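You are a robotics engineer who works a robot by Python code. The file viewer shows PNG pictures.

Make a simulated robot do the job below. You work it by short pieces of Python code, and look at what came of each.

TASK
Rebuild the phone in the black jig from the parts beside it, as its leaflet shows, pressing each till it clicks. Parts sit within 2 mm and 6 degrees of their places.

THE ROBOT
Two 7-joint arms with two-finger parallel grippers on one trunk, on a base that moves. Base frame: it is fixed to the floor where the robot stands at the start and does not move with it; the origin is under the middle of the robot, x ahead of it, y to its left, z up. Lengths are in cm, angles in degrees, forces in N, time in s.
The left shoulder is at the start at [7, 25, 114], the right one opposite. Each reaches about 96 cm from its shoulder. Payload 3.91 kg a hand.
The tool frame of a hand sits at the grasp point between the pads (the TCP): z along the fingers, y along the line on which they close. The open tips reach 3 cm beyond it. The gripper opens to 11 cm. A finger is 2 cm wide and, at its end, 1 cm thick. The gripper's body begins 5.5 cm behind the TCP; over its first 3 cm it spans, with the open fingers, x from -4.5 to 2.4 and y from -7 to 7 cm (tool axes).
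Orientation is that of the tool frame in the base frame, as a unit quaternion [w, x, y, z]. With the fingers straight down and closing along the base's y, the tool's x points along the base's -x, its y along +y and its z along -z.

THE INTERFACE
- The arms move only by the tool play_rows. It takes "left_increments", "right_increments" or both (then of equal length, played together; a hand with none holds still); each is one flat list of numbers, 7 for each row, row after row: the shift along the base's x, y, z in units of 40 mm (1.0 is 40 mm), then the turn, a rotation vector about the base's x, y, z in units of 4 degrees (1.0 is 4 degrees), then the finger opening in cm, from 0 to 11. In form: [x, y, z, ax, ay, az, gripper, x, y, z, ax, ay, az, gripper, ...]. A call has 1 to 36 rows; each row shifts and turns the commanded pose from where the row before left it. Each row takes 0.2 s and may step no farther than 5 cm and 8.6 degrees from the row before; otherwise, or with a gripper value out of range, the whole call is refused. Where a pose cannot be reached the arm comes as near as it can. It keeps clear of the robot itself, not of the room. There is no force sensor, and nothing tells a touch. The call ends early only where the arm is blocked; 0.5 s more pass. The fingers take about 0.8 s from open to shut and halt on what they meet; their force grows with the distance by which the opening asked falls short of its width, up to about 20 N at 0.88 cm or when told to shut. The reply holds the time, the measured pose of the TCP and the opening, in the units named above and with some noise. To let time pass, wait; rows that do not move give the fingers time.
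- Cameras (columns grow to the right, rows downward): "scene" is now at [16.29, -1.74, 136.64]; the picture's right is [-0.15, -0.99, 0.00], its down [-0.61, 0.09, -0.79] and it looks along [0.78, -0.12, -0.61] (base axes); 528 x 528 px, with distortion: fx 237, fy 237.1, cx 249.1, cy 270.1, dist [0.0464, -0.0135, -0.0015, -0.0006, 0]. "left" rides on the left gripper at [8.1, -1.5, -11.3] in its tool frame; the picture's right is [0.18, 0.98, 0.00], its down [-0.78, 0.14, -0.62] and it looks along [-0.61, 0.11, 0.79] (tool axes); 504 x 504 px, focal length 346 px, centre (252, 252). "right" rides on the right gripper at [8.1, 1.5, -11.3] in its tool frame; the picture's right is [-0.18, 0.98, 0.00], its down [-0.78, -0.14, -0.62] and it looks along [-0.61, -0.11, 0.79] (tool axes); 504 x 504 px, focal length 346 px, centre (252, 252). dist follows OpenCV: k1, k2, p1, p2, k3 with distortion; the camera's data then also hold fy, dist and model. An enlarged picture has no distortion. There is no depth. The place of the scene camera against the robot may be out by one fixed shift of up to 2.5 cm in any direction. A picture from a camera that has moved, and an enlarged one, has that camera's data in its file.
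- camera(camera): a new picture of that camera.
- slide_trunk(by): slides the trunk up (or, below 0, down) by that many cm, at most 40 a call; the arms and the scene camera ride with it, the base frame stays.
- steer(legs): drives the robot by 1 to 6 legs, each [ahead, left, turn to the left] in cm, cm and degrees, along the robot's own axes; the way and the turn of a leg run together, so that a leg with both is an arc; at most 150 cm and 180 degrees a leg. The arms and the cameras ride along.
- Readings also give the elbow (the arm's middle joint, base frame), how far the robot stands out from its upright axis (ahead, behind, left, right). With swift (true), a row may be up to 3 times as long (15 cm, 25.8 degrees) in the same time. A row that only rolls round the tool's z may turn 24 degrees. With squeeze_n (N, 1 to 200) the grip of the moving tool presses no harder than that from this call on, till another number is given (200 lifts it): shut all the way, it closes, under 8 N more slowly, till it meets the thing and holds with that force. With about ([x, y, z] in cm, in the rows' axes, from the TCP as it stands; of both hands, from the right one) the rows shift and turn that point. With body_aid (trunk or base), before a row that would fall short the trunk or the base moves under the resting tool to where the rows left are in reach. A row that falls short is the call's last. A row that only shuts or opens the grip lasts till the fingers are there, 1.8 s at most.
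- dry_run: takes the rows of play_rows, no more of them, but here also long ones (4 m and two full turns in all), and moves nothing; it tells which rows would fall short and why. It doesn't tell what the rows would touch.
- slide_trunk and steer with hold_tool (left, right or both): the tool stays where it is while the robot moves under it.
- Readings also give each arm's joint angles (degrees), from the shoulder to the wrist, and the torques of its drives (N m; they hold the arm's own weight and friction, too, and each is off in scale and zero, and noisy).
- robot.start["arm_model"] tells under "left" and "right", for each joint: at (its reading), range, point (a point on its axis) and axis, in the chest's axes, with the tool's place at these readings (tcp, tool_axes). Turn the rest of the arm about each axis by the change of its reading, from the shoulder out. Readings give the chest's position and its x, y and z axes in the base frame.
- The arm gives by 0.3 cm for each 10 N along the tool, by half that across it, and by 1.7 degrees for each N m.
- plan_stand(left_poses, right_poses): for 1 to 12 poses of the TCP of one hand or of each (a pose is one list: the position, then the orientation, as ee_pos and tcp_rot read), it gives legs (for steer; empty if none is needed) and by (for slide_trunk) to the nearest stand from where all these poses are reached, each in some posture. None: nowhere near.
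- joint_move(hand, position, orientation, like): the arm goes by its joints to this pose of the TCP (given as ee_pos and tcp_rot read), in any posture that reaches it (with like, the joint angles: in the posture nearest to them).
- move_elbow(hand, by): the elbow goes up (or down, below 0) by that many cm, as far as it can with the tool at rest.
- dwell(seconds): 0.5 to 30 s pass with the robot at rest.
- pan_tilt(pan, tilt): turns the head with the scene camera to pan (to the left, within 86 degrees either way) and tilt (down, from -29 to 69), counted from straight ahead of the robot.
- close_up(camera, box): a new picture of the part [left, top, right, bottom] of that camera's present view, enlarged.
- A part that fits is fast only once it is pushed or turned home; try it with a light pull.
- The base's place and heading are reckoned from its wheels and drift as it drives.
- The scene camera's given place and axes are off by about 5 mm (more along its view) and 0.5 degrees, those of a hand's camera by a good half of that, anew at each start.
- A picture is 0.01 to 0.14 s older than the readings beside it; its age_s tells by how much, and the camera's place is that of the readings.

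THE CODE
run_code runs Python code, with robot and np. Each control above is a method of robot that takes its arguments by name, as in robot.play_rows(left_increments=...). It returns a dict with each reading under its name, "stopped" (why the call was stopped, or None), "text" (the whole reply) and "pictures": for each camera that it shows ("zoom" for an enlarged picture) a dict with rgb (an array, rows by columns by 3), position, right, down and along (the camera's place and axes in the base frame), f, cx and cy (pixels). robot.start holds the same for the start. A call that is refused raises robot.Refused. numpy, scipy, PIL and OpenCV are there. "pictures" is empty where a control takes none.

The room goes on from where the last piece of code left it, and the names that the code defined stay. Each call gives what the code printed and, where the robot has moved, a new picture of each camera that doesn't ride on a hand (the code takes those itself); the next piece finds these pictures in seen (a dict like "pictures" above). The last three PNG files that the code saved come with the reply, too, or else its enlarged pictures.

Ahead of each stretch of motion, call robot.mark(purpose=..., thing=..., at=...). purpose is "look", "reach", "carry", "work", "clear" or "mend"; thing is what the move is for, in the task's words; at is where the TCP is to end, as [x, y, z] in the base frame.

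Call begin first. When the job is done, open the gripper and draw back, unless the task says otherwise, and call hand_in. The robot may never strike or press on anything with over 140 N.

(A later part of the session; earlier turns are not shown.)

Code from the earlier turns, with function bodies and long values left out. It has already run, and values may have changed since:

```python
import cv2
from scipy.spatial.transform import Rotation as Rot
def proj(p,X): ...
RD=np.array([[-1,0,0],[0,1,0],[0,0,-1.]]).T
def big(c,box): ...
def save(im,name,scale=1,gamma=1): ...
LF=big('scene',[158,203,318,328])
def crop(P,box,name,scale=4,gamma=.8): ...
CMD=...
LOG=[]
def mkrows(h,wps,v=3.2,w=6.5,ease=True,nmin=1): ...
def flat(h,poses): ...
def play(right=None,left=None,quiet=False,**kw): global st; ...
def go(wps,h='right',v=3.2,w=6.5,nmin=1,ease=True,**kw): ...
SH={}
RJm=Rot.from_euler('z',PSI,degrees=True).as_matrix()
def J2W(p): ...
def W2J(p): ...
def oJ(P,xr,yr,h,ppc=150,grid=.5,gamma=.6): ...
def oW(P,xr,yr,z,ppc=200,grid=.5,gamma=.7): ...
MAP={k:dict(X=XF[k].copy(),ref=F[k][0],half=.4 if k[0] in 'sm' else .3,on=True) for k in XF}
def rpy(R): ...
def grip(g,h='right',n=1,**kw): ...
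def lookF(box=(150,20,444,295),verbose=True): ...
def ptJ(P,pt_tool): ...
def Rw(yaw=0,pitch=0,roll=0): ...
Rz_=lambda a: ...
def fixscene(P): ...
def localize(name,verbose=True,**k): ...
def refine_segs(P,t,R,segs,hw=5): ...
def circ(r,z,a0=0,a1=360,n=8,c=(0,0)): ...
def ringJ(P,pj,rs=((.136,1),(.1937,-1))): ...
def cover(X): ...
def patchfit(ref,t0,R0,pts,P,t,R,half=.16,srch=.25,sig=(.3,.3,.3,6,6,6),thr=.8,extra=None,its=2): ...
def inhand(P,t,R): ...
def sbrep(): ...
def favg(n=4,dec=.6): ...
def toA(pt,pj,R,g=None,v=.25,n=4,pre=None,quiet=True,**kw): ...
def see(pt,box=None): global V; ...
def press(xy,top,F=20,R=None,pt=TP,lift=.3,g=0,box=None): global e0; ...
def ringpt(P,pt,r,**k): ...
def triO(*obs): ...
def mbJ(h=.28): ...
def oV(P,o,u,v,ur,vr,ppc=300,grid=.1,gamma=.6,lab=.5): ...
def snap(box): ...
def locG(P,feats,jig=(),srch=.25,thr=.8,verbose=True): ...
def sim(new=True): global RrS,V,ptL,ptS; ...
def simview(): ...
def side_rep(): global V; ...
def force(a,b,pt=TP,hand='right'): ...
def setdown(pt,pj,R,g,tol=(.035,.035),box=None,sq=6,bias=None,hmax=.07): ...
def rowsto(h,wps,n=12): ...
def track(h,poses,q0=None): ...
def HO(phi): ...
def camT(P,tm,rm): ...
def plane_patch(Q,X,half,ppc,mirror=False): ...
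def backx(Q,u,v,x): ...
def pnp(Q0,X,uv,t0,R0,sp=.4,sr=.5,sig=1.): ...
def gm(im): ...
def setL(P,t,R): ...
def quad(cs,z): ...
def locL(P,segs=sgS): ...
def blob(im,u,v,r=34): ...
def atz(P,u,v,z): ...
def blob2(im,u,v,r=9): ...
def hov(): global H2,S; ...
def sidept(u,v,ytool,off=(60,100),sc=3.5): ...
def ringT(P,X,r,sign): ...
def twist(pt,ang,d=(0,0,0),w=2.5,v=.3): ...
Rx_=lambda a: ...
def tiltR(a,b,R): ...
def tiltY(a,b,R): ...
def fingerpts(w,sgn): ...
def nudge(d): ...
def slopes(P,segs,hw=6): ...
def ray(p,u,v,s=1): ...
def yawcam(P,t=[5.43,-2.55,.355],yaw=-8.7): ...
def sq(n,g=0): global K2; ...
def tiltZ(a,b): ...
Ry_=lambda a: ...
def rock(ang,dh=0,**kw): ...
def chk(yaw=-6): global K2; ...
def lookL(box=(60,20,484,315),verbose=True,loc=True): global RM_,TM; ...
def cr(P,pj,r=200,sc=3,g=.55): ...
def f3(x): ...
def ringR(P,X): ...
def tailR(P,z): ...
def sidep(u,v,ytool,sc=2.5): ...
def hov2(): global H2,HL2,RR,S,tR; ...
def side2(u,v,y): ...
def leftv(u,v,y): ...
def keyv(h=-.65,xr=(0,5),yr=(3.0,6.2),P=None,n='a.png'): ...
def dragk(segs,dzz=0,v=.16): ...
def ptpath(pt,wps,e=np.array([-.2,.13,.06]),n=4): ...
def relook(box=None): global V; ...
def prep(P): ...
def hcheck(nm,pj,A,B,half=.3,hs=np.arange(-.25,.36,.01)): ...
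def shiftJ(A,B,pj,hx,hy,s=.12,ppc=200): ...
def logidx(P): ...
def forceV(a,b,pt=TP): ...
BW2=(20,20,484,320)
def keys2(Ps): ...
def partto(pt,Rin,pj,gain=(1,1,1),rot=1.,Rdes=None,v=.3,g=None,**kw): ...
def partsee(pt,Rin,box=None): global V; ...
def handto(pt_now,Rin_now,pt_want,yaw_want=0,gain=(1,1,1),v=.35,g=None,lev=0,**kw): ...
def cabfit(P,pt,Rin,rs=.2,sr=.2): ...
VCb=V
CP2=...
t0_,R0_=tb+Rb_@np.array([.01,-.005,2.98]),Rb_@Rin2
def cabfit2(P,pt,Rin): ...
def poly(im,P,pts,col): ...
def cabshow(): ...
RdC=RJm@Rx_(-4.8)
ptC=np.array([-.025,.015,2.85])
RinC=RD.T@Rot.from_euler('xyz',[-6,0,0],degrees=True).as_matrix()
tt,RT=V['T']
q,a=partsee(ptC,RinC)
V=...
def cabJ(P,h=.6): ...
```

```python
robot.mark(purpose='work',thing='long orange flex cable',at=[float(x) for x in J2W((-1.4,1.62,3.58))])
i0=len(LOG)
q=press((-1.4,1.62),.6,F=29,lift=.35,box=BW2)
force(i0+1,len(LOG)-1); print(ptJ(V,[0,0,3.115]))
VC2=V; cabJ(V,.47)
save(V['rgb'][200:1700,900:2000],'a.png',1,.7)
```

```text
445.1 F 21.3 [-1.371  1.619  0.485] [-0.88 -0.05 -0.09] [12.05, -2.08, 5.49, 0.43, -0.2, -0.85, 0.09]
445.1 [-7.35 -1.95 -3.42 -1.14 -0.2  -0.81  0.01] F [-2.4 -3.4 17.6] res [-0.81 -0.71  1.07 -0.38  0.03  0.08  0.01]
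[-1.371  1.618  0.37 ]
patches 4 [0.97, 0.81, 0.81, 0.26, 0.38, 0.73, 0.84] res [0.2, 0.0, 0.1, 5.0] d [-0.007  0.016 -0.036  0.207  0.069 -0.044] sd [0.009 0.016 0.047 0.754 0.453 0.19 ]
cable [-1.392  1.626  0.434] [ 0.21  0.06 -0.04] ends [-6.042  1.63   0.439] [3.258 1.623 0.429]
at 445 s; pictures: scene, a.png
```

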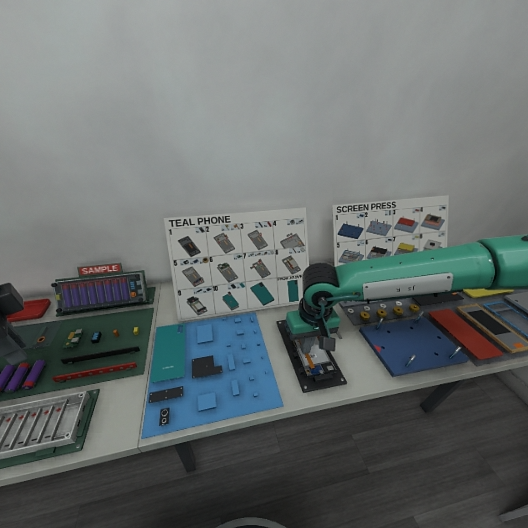

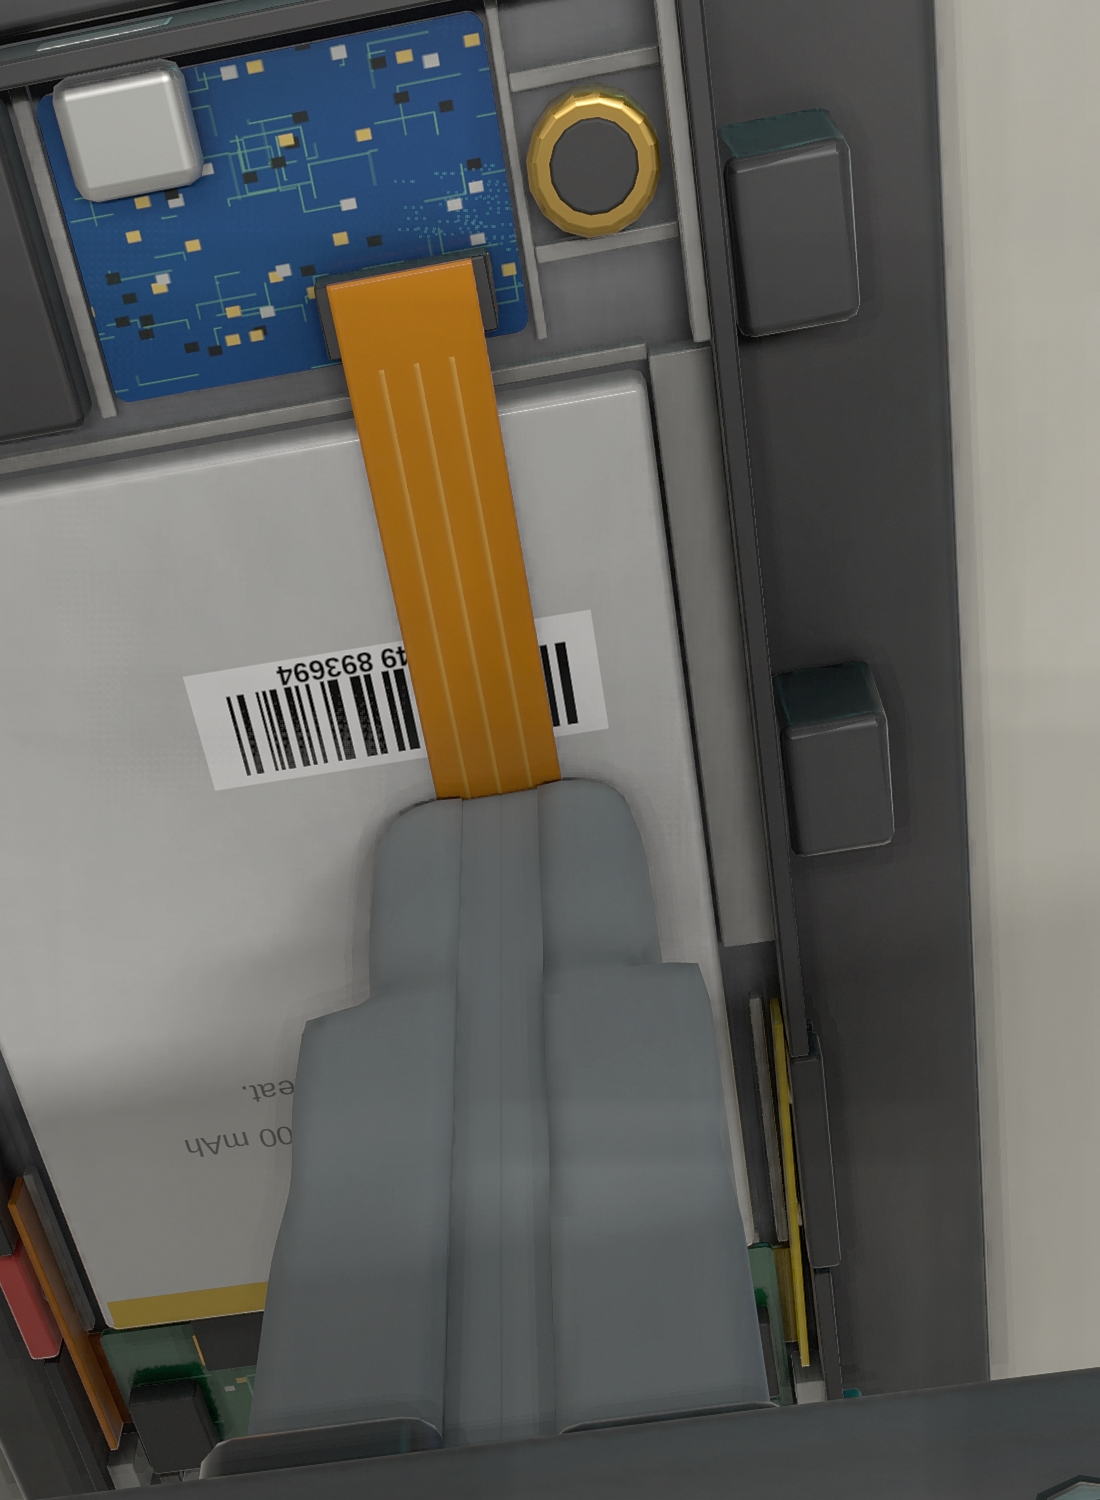

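```python
p0=CMD['right'][0].copy()
robot.mark(purpose='clear',thing='long orange flex cable',at=[float(x) for x in p0+[-.3,1.2,2.9]])
go([(p0+[0,0,1.3],None,0),(p0+[-.3,1.2,2.9],None,5)],v=1.2,squeeze_n=20)
V=lookF(BW2); VC3=V; cabJ(V,.47)
print([shiftJ(VC2,VC3,(x,y,.46),.25,.25) for x,y in((-5.75,1.6),(-6.25,1.1),(-6.25,2.1))], [shiftJ(VC2,VC3,(x,y,.42),.25,.25) for x,y in((-2.9,2.35),(-3.6,.75))])
save(oJ(V,(-8.5,6),(-4.3,4.3),.46,110,1),'a.png')
```

```text
right t 446.5 cmd [ 67.221 -19.519  87.529] err [-0.091  0.009 -0.019] rot [-0.17 -0.12  0.11] w 5.02
v265 frame: n 18 res 1.5 J [-1.649  2.932  5.683] rpy [-0.69  0.34  0.1 ] d prior [-0.04  0.01 -0.05 -0.13 -0.14  0.11]
patches 6 [0.97, 0.81, 0.8, 0.85, 0.91, 0.74, 0.84] res [0.3, 0.1, 0.1, 0.1, 0.1, 5.8] d [-0.019  0.023  0.018  0.059 -0.101  0.066] sd [0.011 0.004 0.029 0.599 0.194 0.031]
cable [-1.403  1.634  0.488] [ 0.05 -0.1   0.07] ends [-6.053  1.628  0.48 ] [3.247 1.639 0.497]
[(np.float64(-0.001), np.float64(-0.006), 0.93), (np.float64(0.003), np.float64(0.0), 0.98), (np.float64(0.002), np.float64(0.005), 0.98)] [(np.float64(0.004), np.float64(0.005), 0.99), (np.float64(0.002), np.float64(0.002), 0.98)]
at 447 s; pictures: scene, a.png
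```

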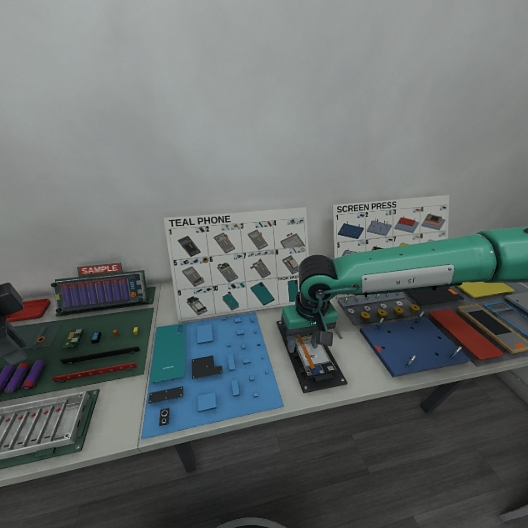

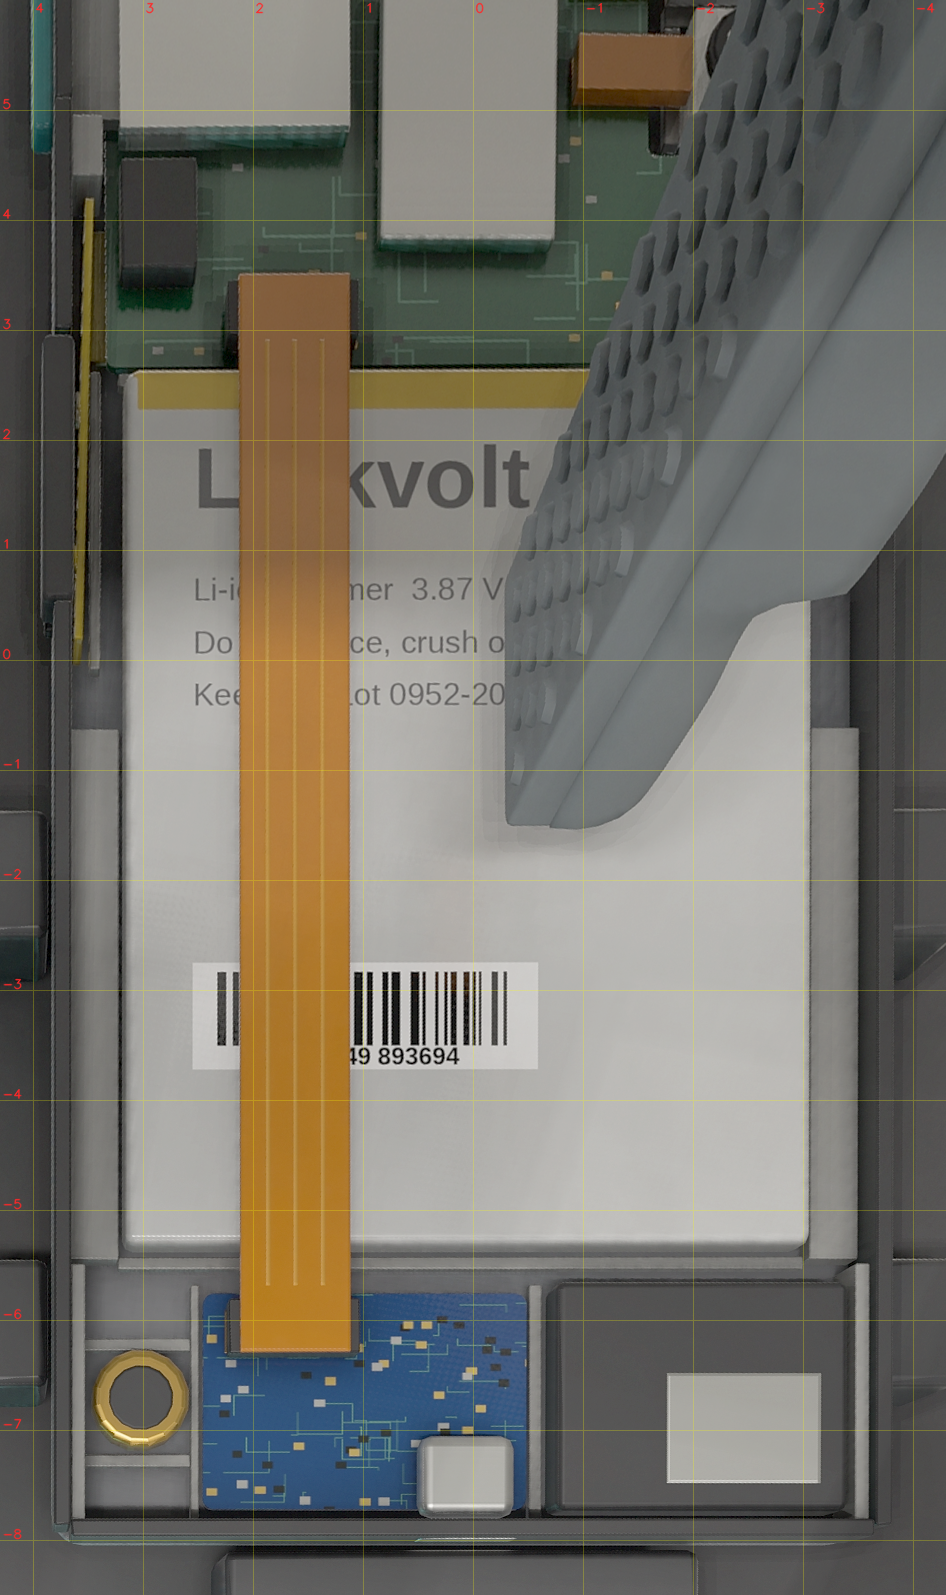

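```python
S=fixscene(big('scene',[135,320,255,440])); SM2=S
a=oW(S,(54.5,83.5),(-1.5,19.5),80.95,55,1,.7); save(a,'a.png')
save(S['rgb'],'b.png',1800/S['rgb'].shape[1] if S['rgb'].shape[1]>1800 else 1,.7); print(S['rgb'].shape)
crop(LF,(150,500,380,690),'lf.png',6)
```

```text
(718, 718, 3)
at 447 s; pictures: a.png, b.png, lf.png
```

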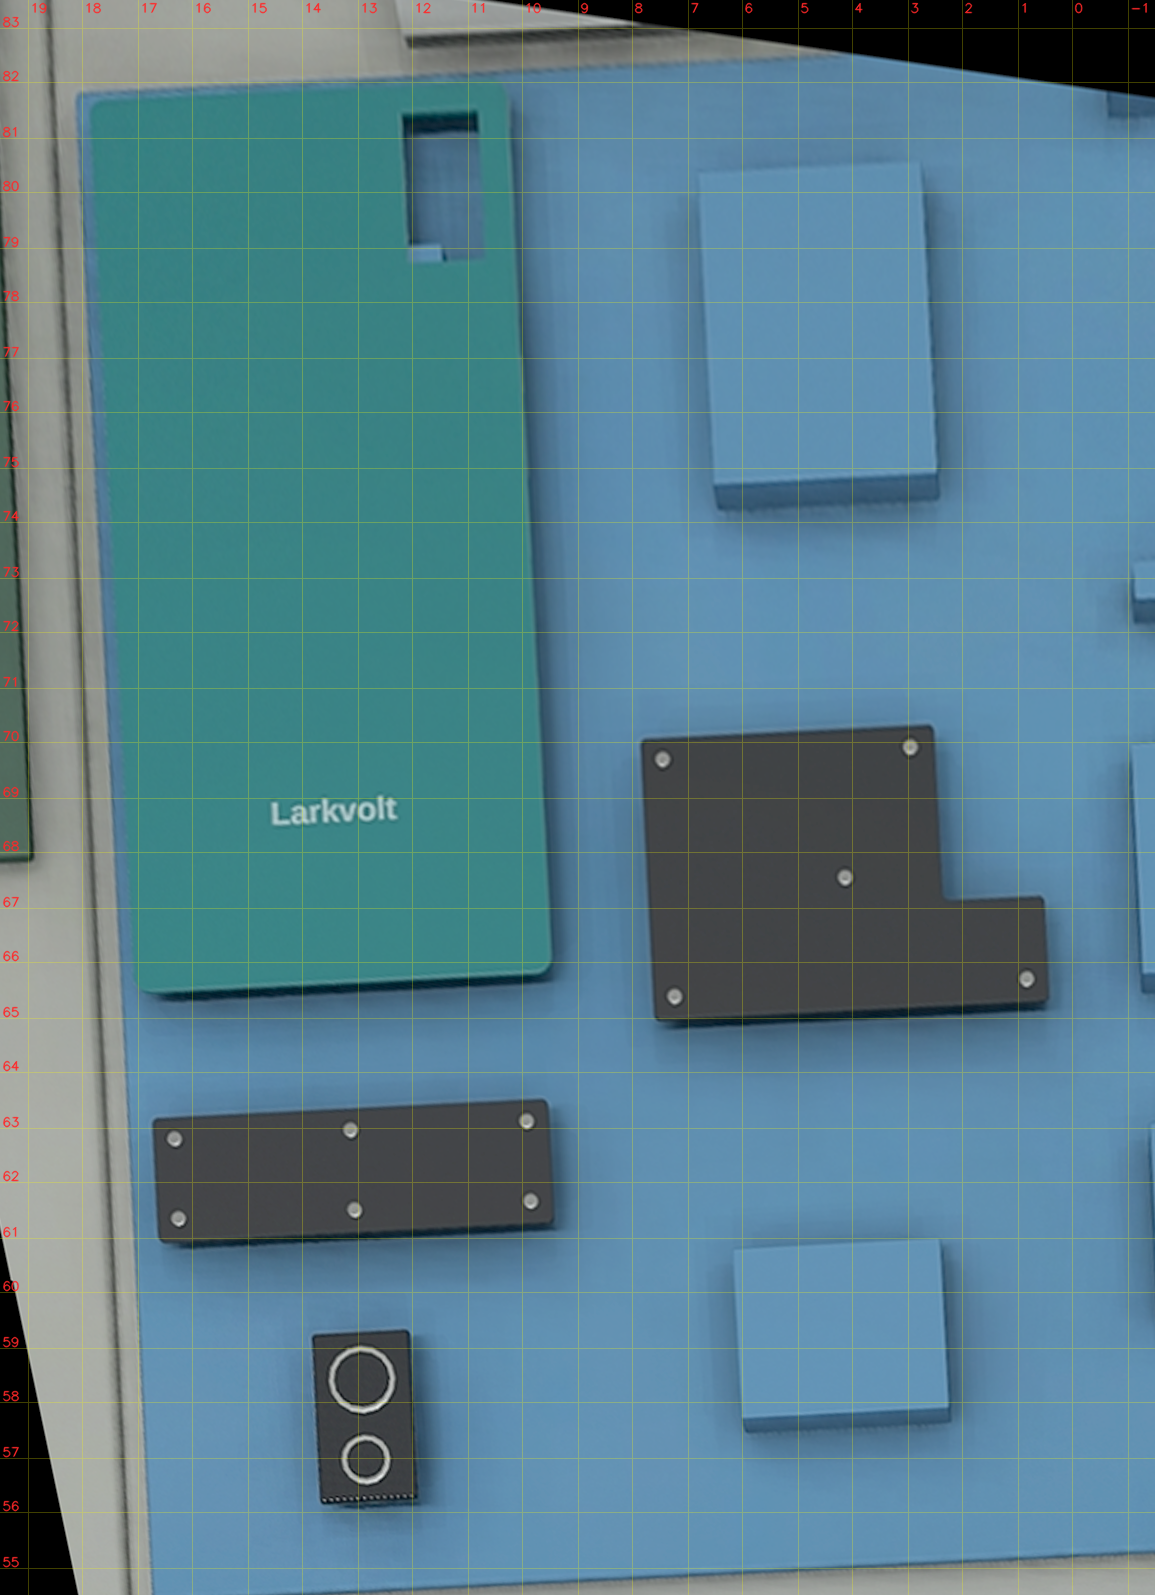

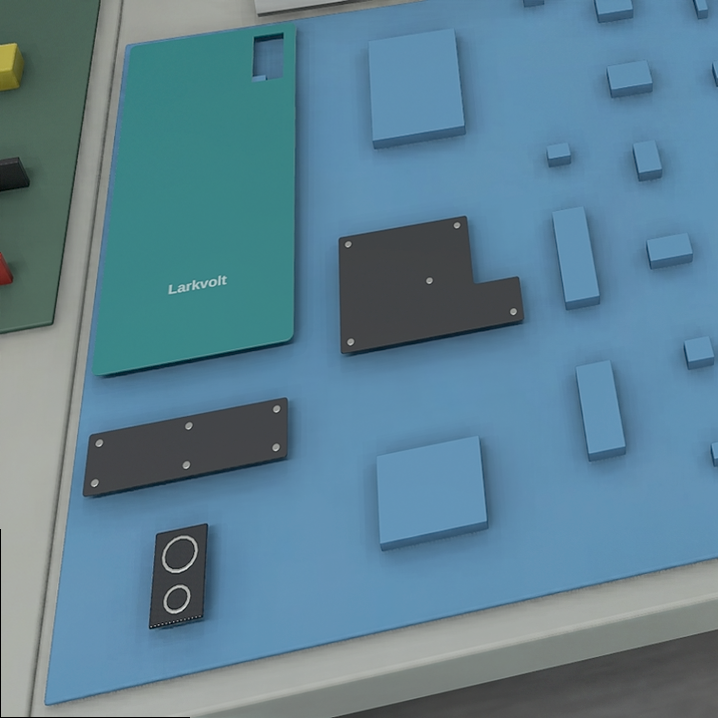

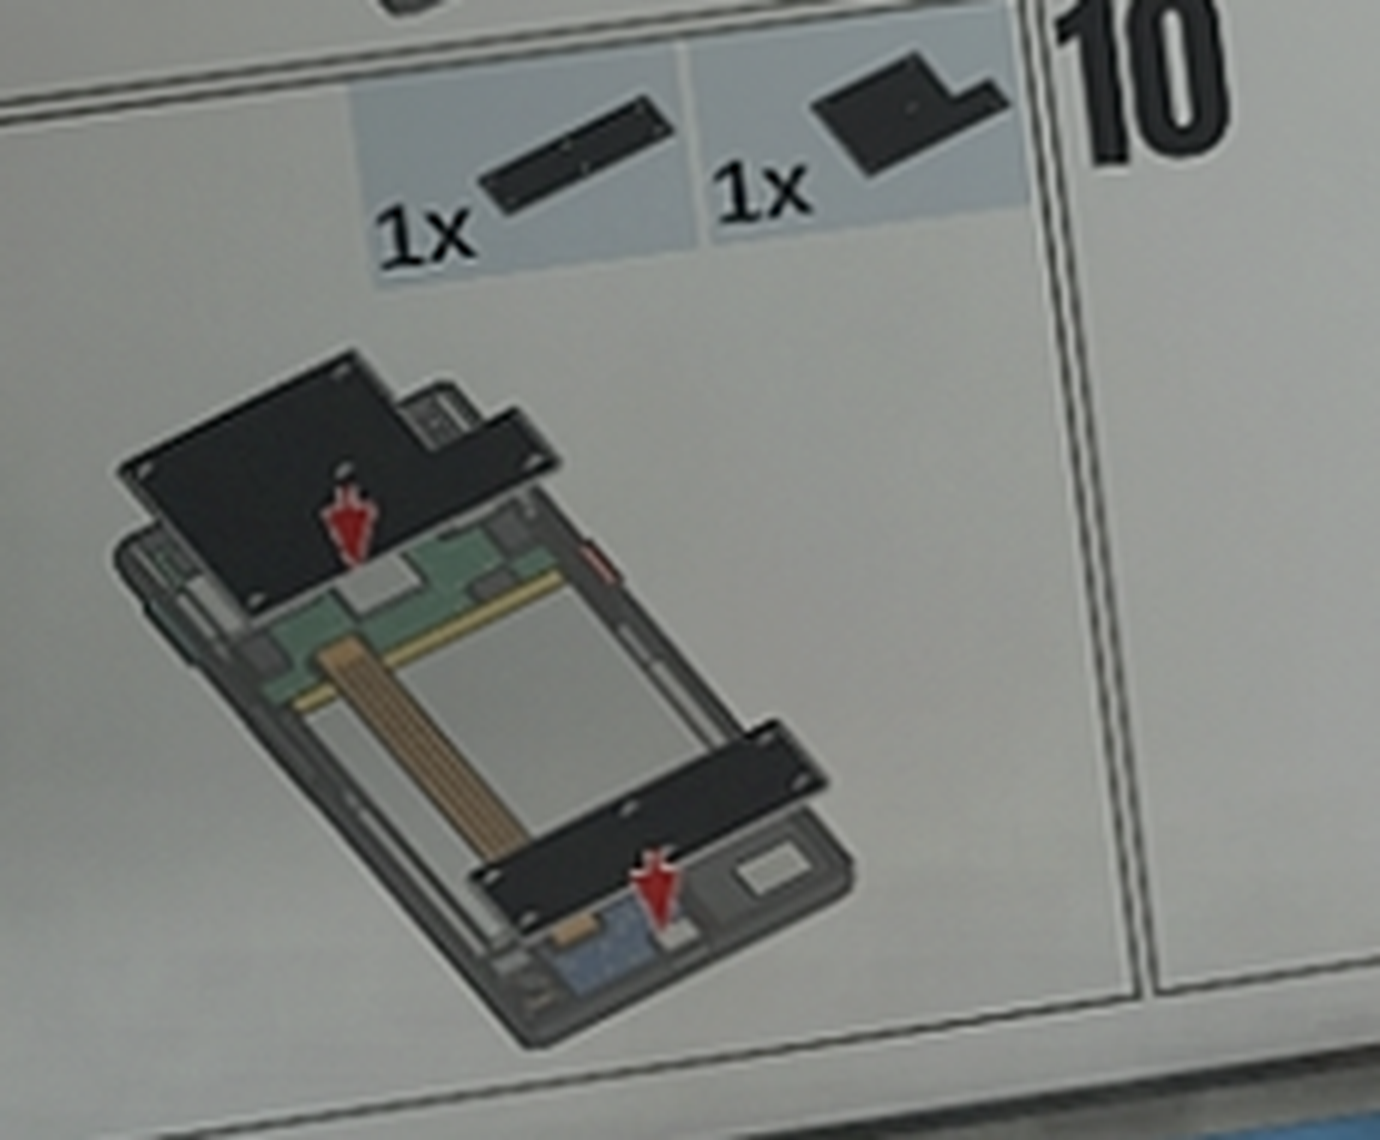

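```python
R=Rw(2.9); p=np.array([62.22+.16,13.1-.08,80.95+3.115+1.0]); p0=CMD['right'][0].copy()
wp=[(p0+(p-p0)*.2+[0,0,1.3],None,6),(p0+(p-p0)*.88+[0,0,1.6],R,8.2),(p,R,8.2)]
print(robot.dry_run(right_increments=flat('right',mkrows('right',wp)))['text'][:400])
robot.mark(purpose='reach',thing='lower black cover',at=[62.22,13.1,83.85])
go(wp)
V=snap(BW2); VL0=V; print(V['T'][0],V['tcp'][0],rpy(V['T'][1]))
save(V['rgb'],'a.png',.65,.7)
```

```text
every row is in reach
right t 449.5 cmd [62.38  13.02  85.065] err [0.11  0.02  0.025] rot [ 0.12 -0.23 -0.26] w 8.22
[62.49 13.04 85.09] [62.49 13.04 85.09] [ 0.11 -0.23  2.63]
at 450 s; pictures: scene, a.png
```

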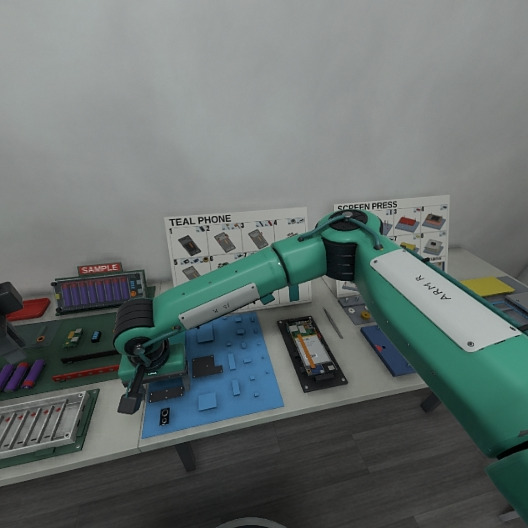

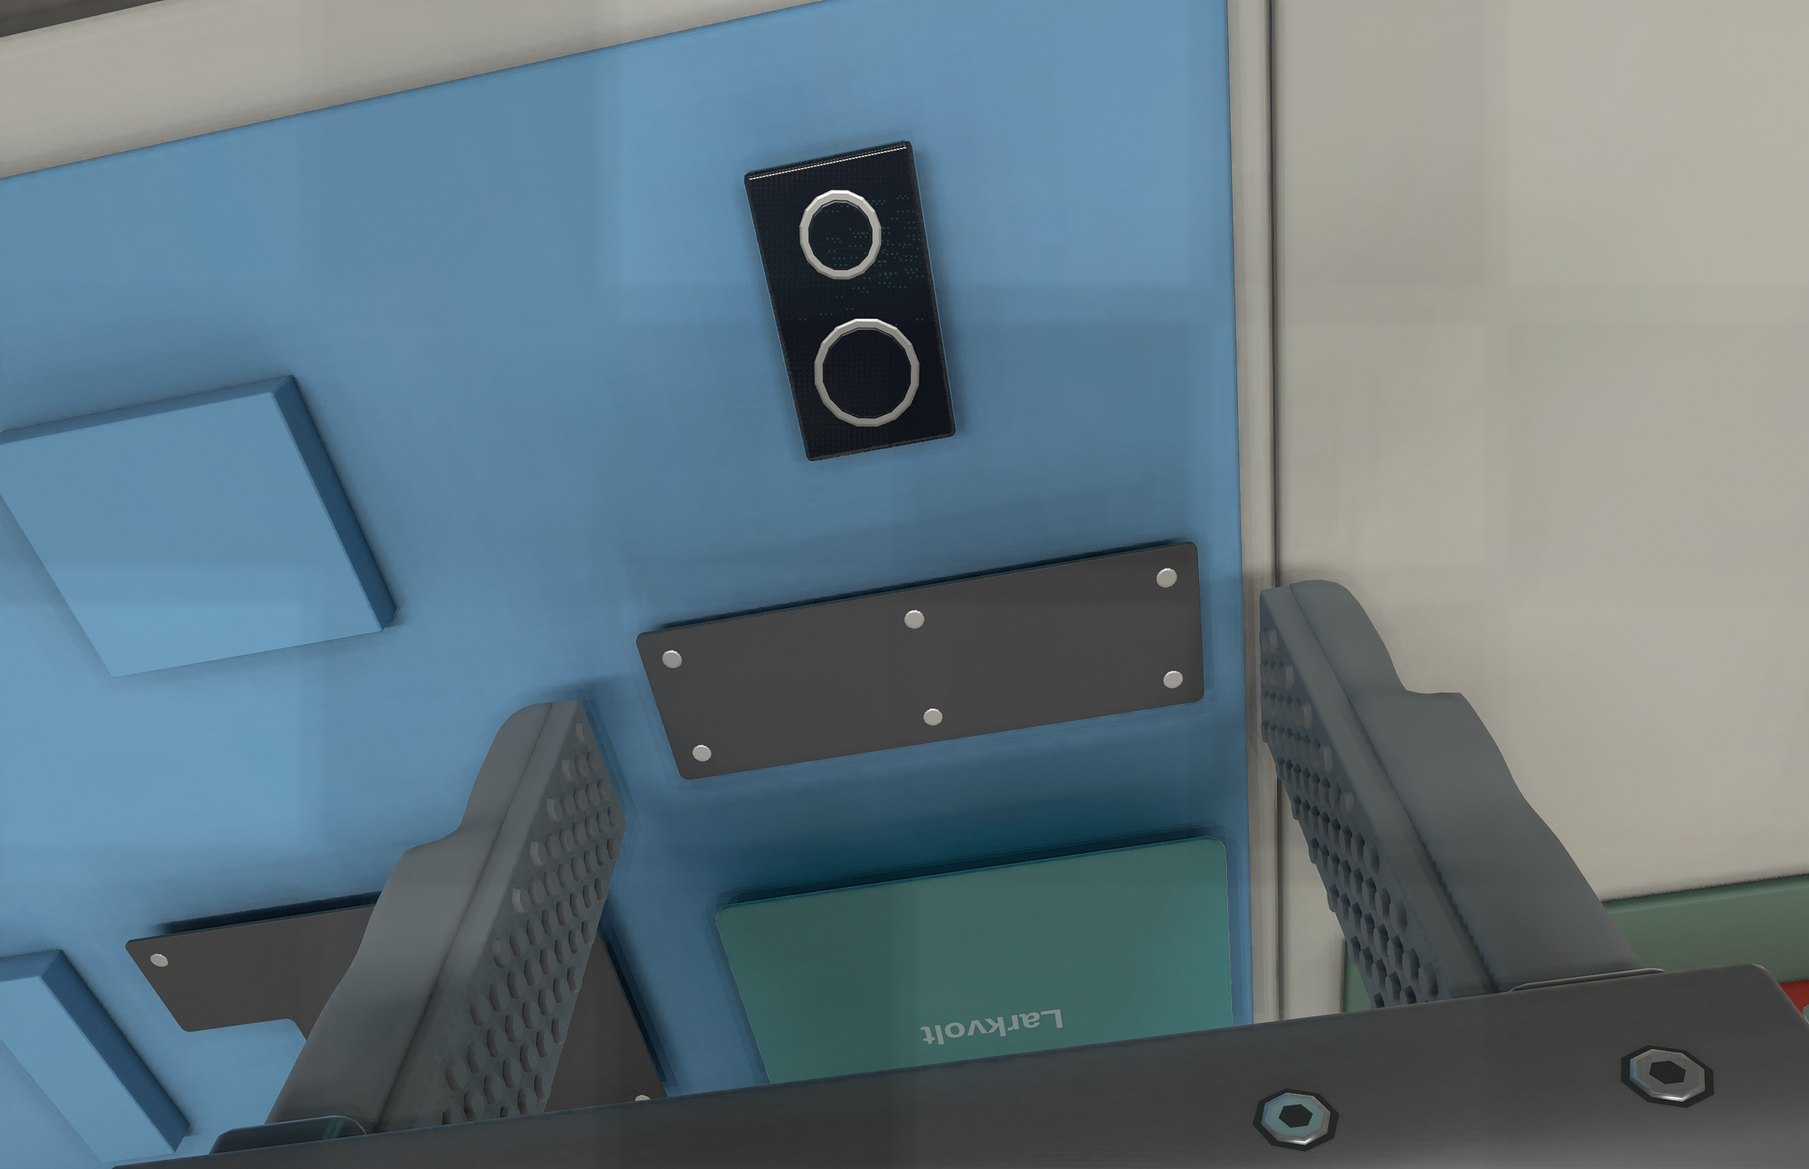

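```python
for k in ['s1','s2','s3','s4','cs1','cs2','cs3','cs4','cs5','st1','stS','stB']: print(k,MAP[k]['X'],MAP[k]['ref'])
save(oW(VL0,(60.5,64),(9,17.3),80.95,210,.5,.7),'a.png')
```

```text
s1 [ 78.059 -17.35   80.75 ] RJ
s2 [ 78.539 -26.445  80.75 ] RJ
s3 [ 59.236 -18.225  80.75 ] B
s4 [ 59.523 -27.389  80.75 ] RJ
cs1 [65.713  0.866 80.968] B
cs2 [69.909  2.969 80.969] B
cs3 [67.546  4.158 80.958] C
cs4 [69.693  7.467 80.949] C
cs5 [65.392  7.256 80.948] C
st1 [59.228 -6.553 80.862] C
stS [67.7  -5.9  80.88] v161
stB [76.6  -5.2  80.88] v161
at 450 s; pictures: a.png
```

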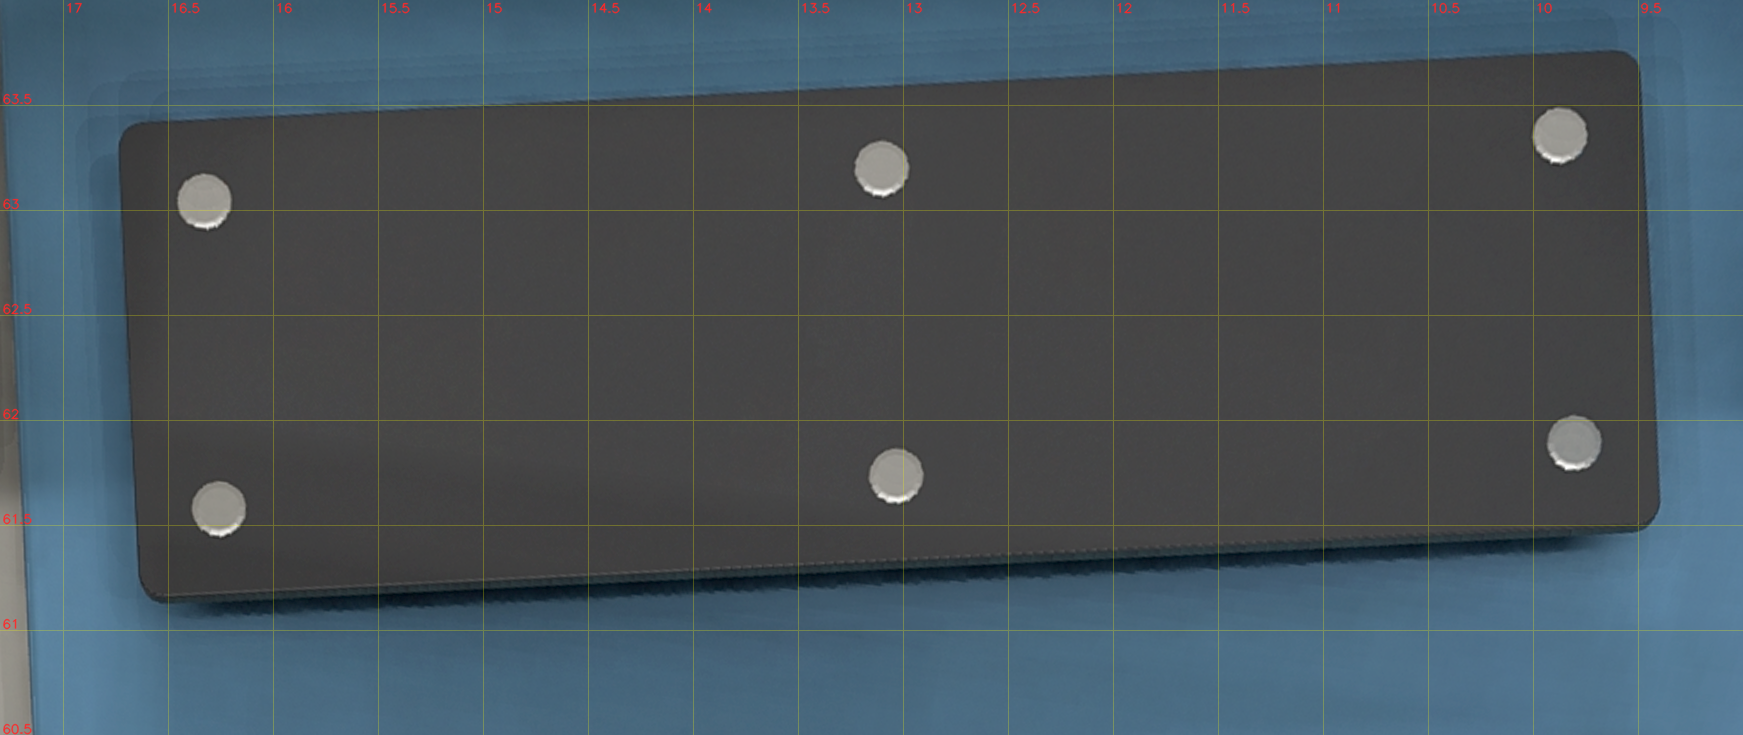

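```python
localize(VL0['name'])
c=np.array([62.25,13.1,80.96])
L=[]
for n,P in SH.items():
    if 'T' in P or P.get('cam')=='scene':
        try:
            uv=proj(P,np.array([c+[0,-3.2,0],c,c+[0,3.2,0]])); H,W=P['rgb'].shape[:2]; z=(c-np.array(P['position']))@np.array(P['along'])
            ins=((uv[:,0]>0)&(uv[:,0]<W)&(uv[:,1]>0)&(uv[:,1]<H))
            if z>0 and ins.any(): L.append((n,P.get('cam'),int(ins.sum()),np.round(P['position'],0).tolist()))
        except Exception as e: pass
for l in L: print(l)
save(oW(VL0,(60.5,64),(9,17.3),80.95,210,.5,.7),'a.png')
```

```text
v266 n 1 res med 0.1 {} d prior [-0.12  0.02 -0.16  0.05  0.03 -0.04] 
  T [62.368 13.061 84.933] rpy [ 0.16 -0.21  2.59] | T-cmd [-0.012  0.041 -0.132] [ 0.17 -0.2  -0.31]
('v122', 'right', 1, [62.0, 14.0, 98.0])
('v123', 'right', 1, [62.0, 14.0, 96.0])
('v124', 'right', 1, [62.0, 14.0, 96.0])
('v266', 'right', 3, [54.0, 14.0, 97.0])
at 450 s; pictures: a.png
```

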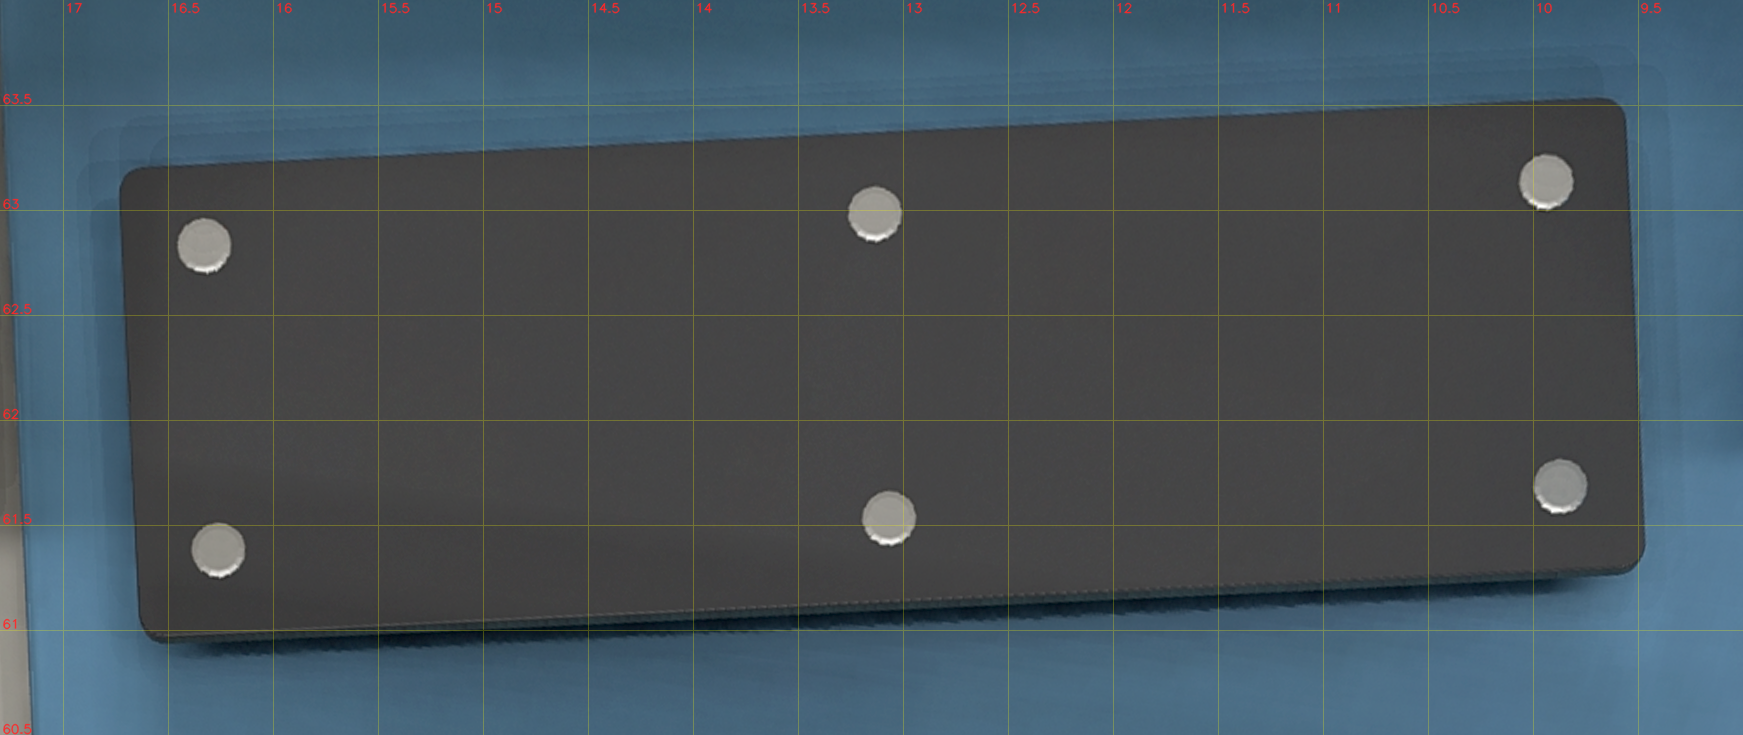

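```python
def rsegs(hx,hy,m=.25): return [((hx,-hy+m,0),(hx,hy-m,0)),((-hx,-hy+m,0),(-hx,hy-m,0)),((-hx+m,hy,0),(hx-m,hy,0)),((-hx+m,-hy,0),(hx-m,-hy,0))]
tL0=np.array([62.25,13.1,80.95]); RL0=Rz_(2.75)
for s in refine_segs(VL0,tL0,RL0,rsegs(1.12,3.6),hw=8): print(np.round(s[0],3),np.round(s[1],3))
def blobs(P,t,R,pts,r=.2):
    out=[]
    for c in pts:
        n=80; a=(np.arange(n)-(n-1)/2)/n*2*r*1.3; A,B=np.meshgrid(a,a,indexing='ij')
        G=t+(np.array(c)+np.stack([A,B,0*A],-1))@R.T; uv=proj(P,G).astype(np.float32)-.5
        im=cv2.remap(P['rgb'],uv[...,0],uv[...,1],cv2.INTER_CUBIC).astype(float).mean(2); lo,hi=np.percentile(im,20),np.percentile(im,90); w=np.clip((im-(lo+.35*(hi-lo)))/(.3*(hi-lo)),0,1)
        out.append((c[0]+(w*A).sum()/w.sum(),c[1]+(w*B).sum()/w.sum(),c[2]))
    return np.array(out)
LP=blobs(VL0,tL0,RL0,[(sx*.73,sy*3.2,.015) for sx in(1,-1) for sy in(1,0,-1)]); print(LP.round(3))
```

```text
[ 1.12 -3.35  0.  ] [1.123 3.35  0.   ]
[-1.169 -3.35   0.   ] [-1.121  3.35   0.   ]
[-0.87   3.595  0.   ] [0.87  3.593 0.   ]
[-0.87  -3.592  0.   ] [ 0.87  -3.597  0.   ]
[[ 0.725  3.193  0.015]
 [ 0.722 -0.001  0.015]
 [ 0.721 -3.198  0.015]
 [-0.724  3.196  0.015]
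 [-0.727  0.002  0.015]
 [-0.729 -3.195  0.015]]
at 450 s; pictures: none, as the robot has not moved
```

```python
LPs=[tuple(p)+(.22,) for p in LP]
def lowfit(P,pt,Rin,sig=(.3,.3,.3,2,2,2),srch=.25):
    tt,RT=P['T']; t1,R1=patchfit(VL0,tL0,RL0,LPs,P,tt+RT@pt,RT@Rin,srch=srch,sig=sig,thr=.7); return inhand(P,t1,R1)
ptL,RinL=inhand(VL0,tL0,RL0)
handto(ptL,RinL,(0,0,2.93),0,g=7.75,v=.45)
V=snap(BW2); ptL,RinL=lowfit(V,np.array([0,0,2.93]),RD.T@np.eye(3))
save(V['rgb'][600:1500,600:2300],'a.png',1,.7)
```

```text
in hand [0.13  0.033 3.982] [-0.16  0.21  0.16]
patches 6 [0.99, 0.98, 0.99, 0.99, 0.99, 0.98] res [0.1, 0.1, 0.0, 0.1, 0.0, 0.0] d [ 0.106  0.008 -0.032 -0.119 -0.05  -0.182] sd [0.004 0.001 0.006 0.114 0.16  0.064]
in hand [-0.106  0.002  2.962] [-0.12 -0.04 -0.18]
at 451 s; pictures: scene, a.png
```

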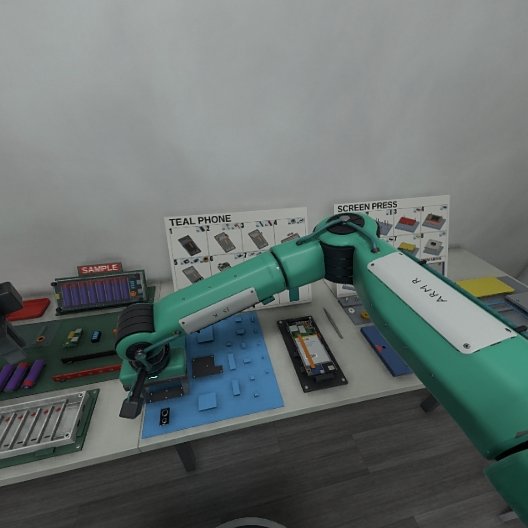

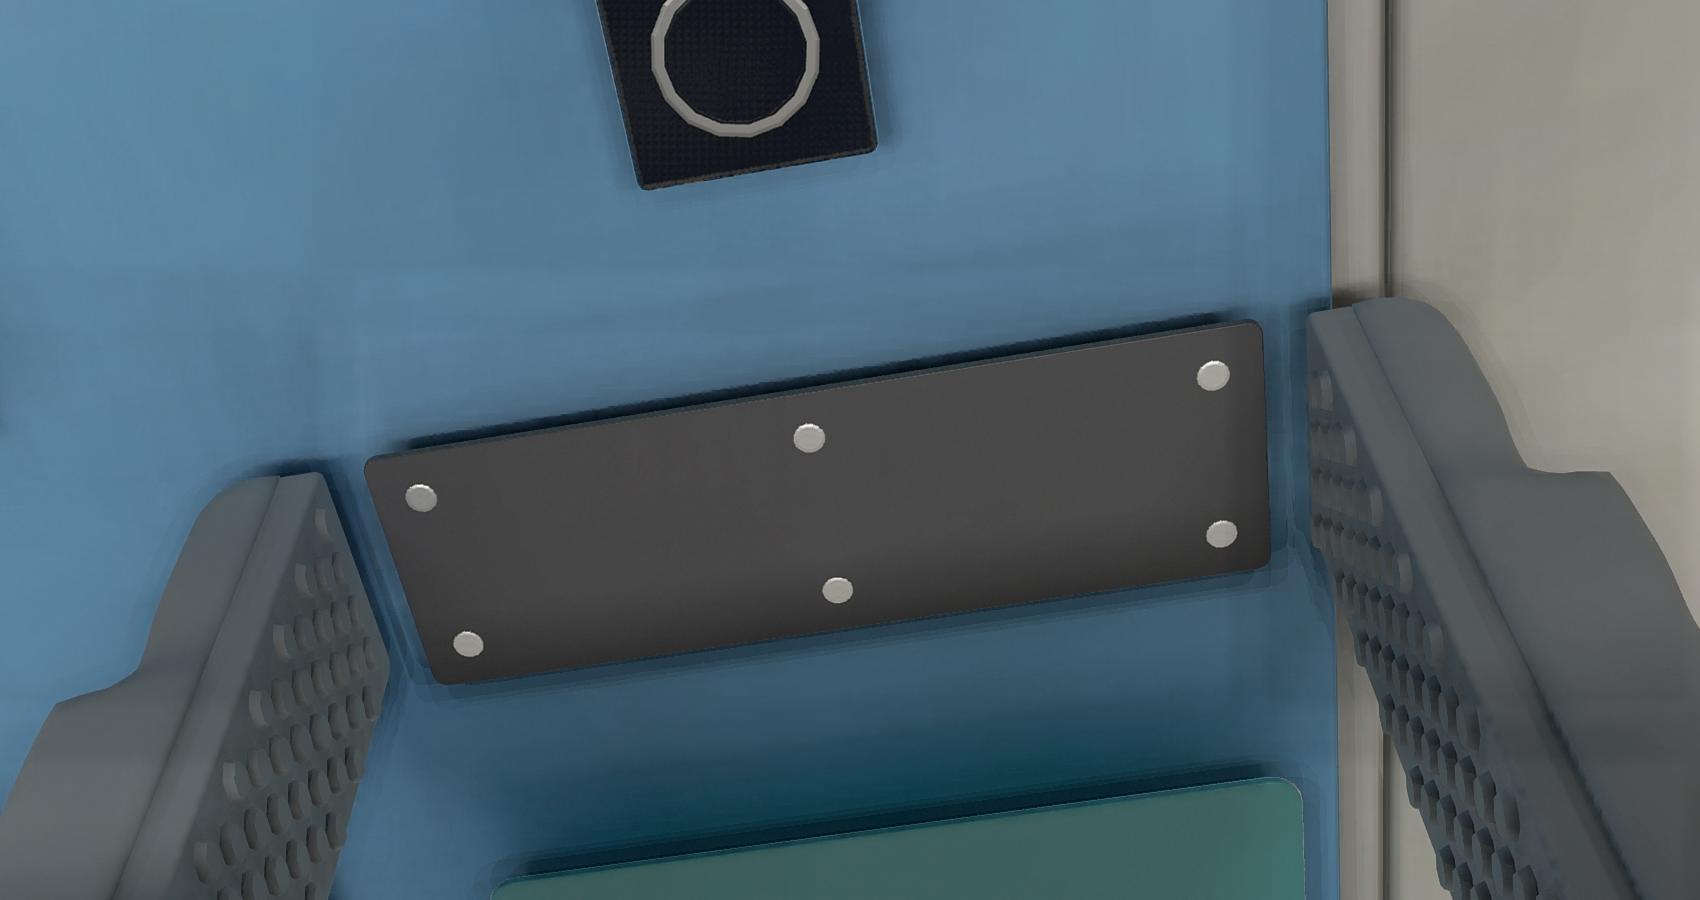

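```python
handto(ptL,RinL,(0,0,2.92),0,gain=(.8,1,1),v=.45)
V=snap(BW2); ptL,RinL=lowfit(V,ptL,RinL)
if 2.82<ptL[2]<2.97:
    grip(0,squeeze_n=6); V=snap(BW2); ptL,RinL=lowfit(V,ptL,RinL)
save(V['rgb'][600:1500,600:2300],'a.png',1,.7)
```

```text
patches 6 [0.99, 0.98, 0.99, 0.98, 0.99, 0.99] res [0.1, 0.1, 0.0, 0.1, 0.2, 0.2] d [-0.063  0.008 -0.012 -0.048  0.059 -0.048] sd [0.004 0.001 0.006 0.115 0.164 0.064]
in hand [-0.044  0.013  2.974] [-0.17  0.02 -0.23]
at 451 s; pictures: scene, a.png
```

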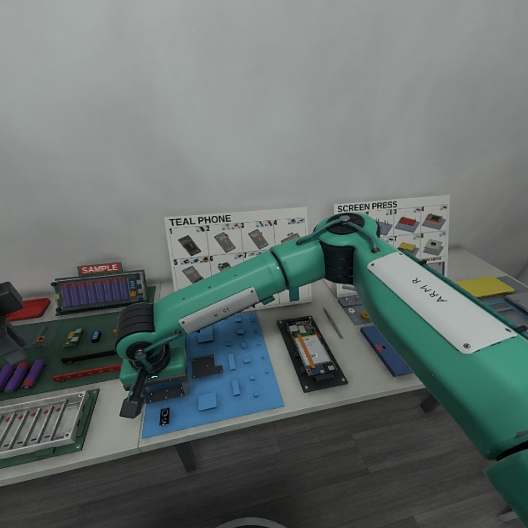

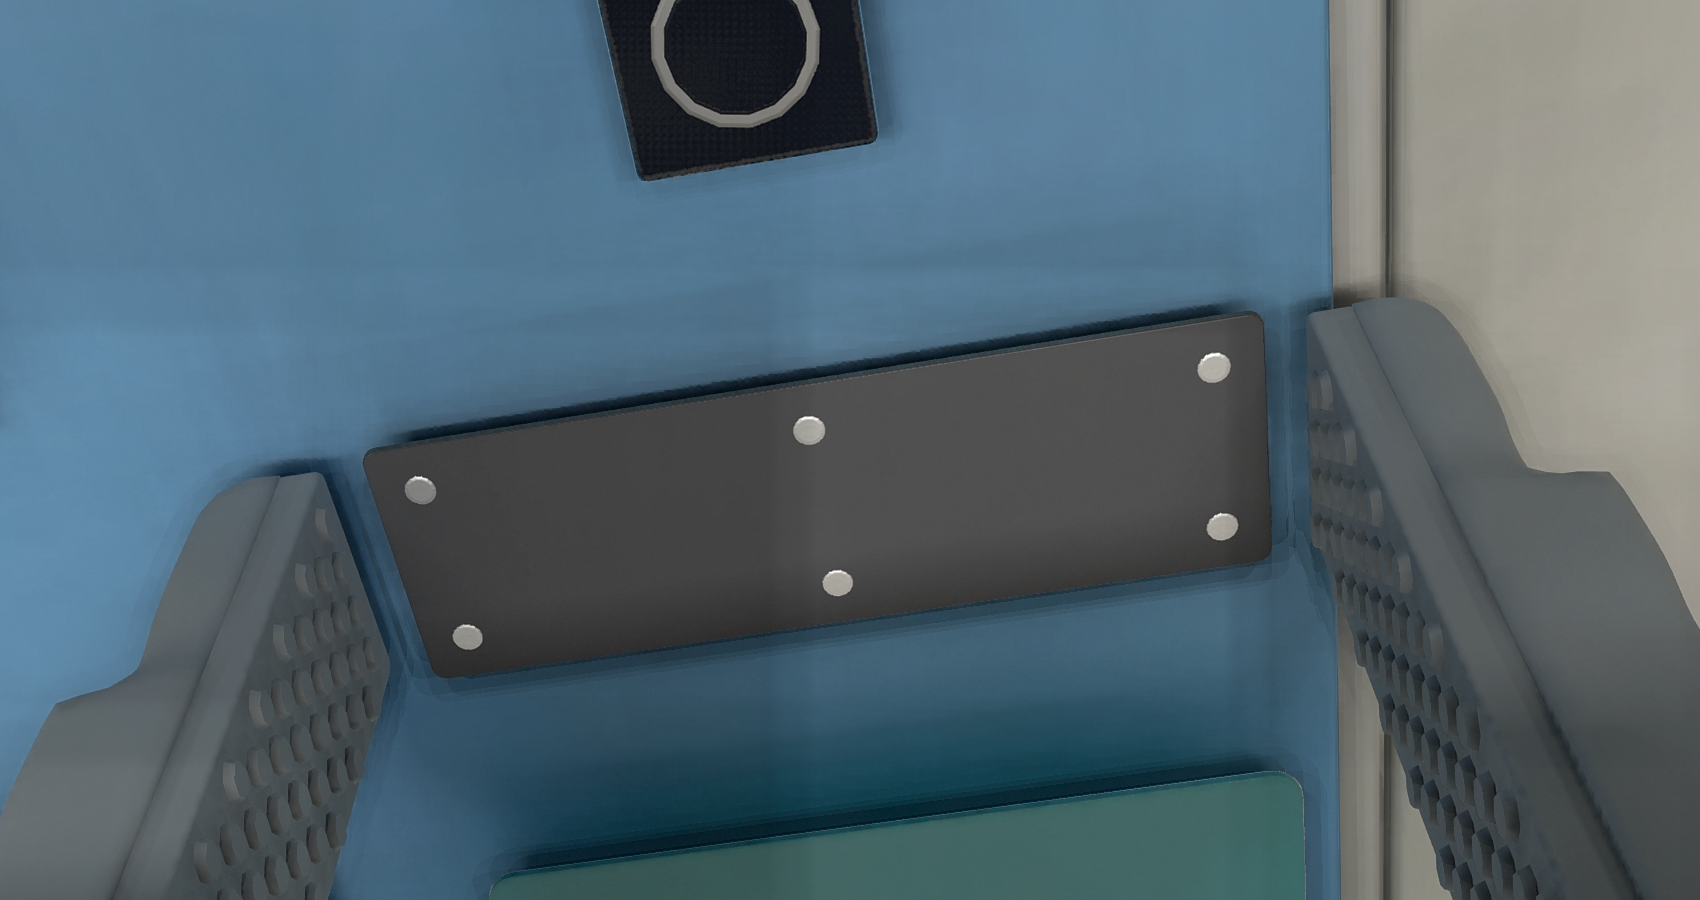

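```python
p,R,g=CMD['right']; p1=p+[0,0,-.06]
play(right=[(p1,R,g),(p1,R,0)],squeeze_n=6)
V=snap(BW2); ptL,RinL=lowfit(V,ptL,RinL)
save(V['rgb'][600:1500,600:2300],'a.png',1,.7)
```

```text
right t 452.2 cmd [62.333 13.054 83.911] err [-0.073  0.046 -0.111] rot [-0.11 -0.35  0.1 ] w 7.19
patches 6 [0.98, 0.98, 0.98, 0.99, 0.99, 0.98] res [0.1, 0.1, 0.3, 0.1, 0.1, 0.3] d [ 0.032 -0.011  0.118 -0.192  0.288  0.19 ] sd [0.004 0.001 0.006 0.114 0.167 0.065]
in hand [-0.076  0.     2.857] [-0.34  0.31 -0.04]
at 452 s; pictures: scene, a.png
```

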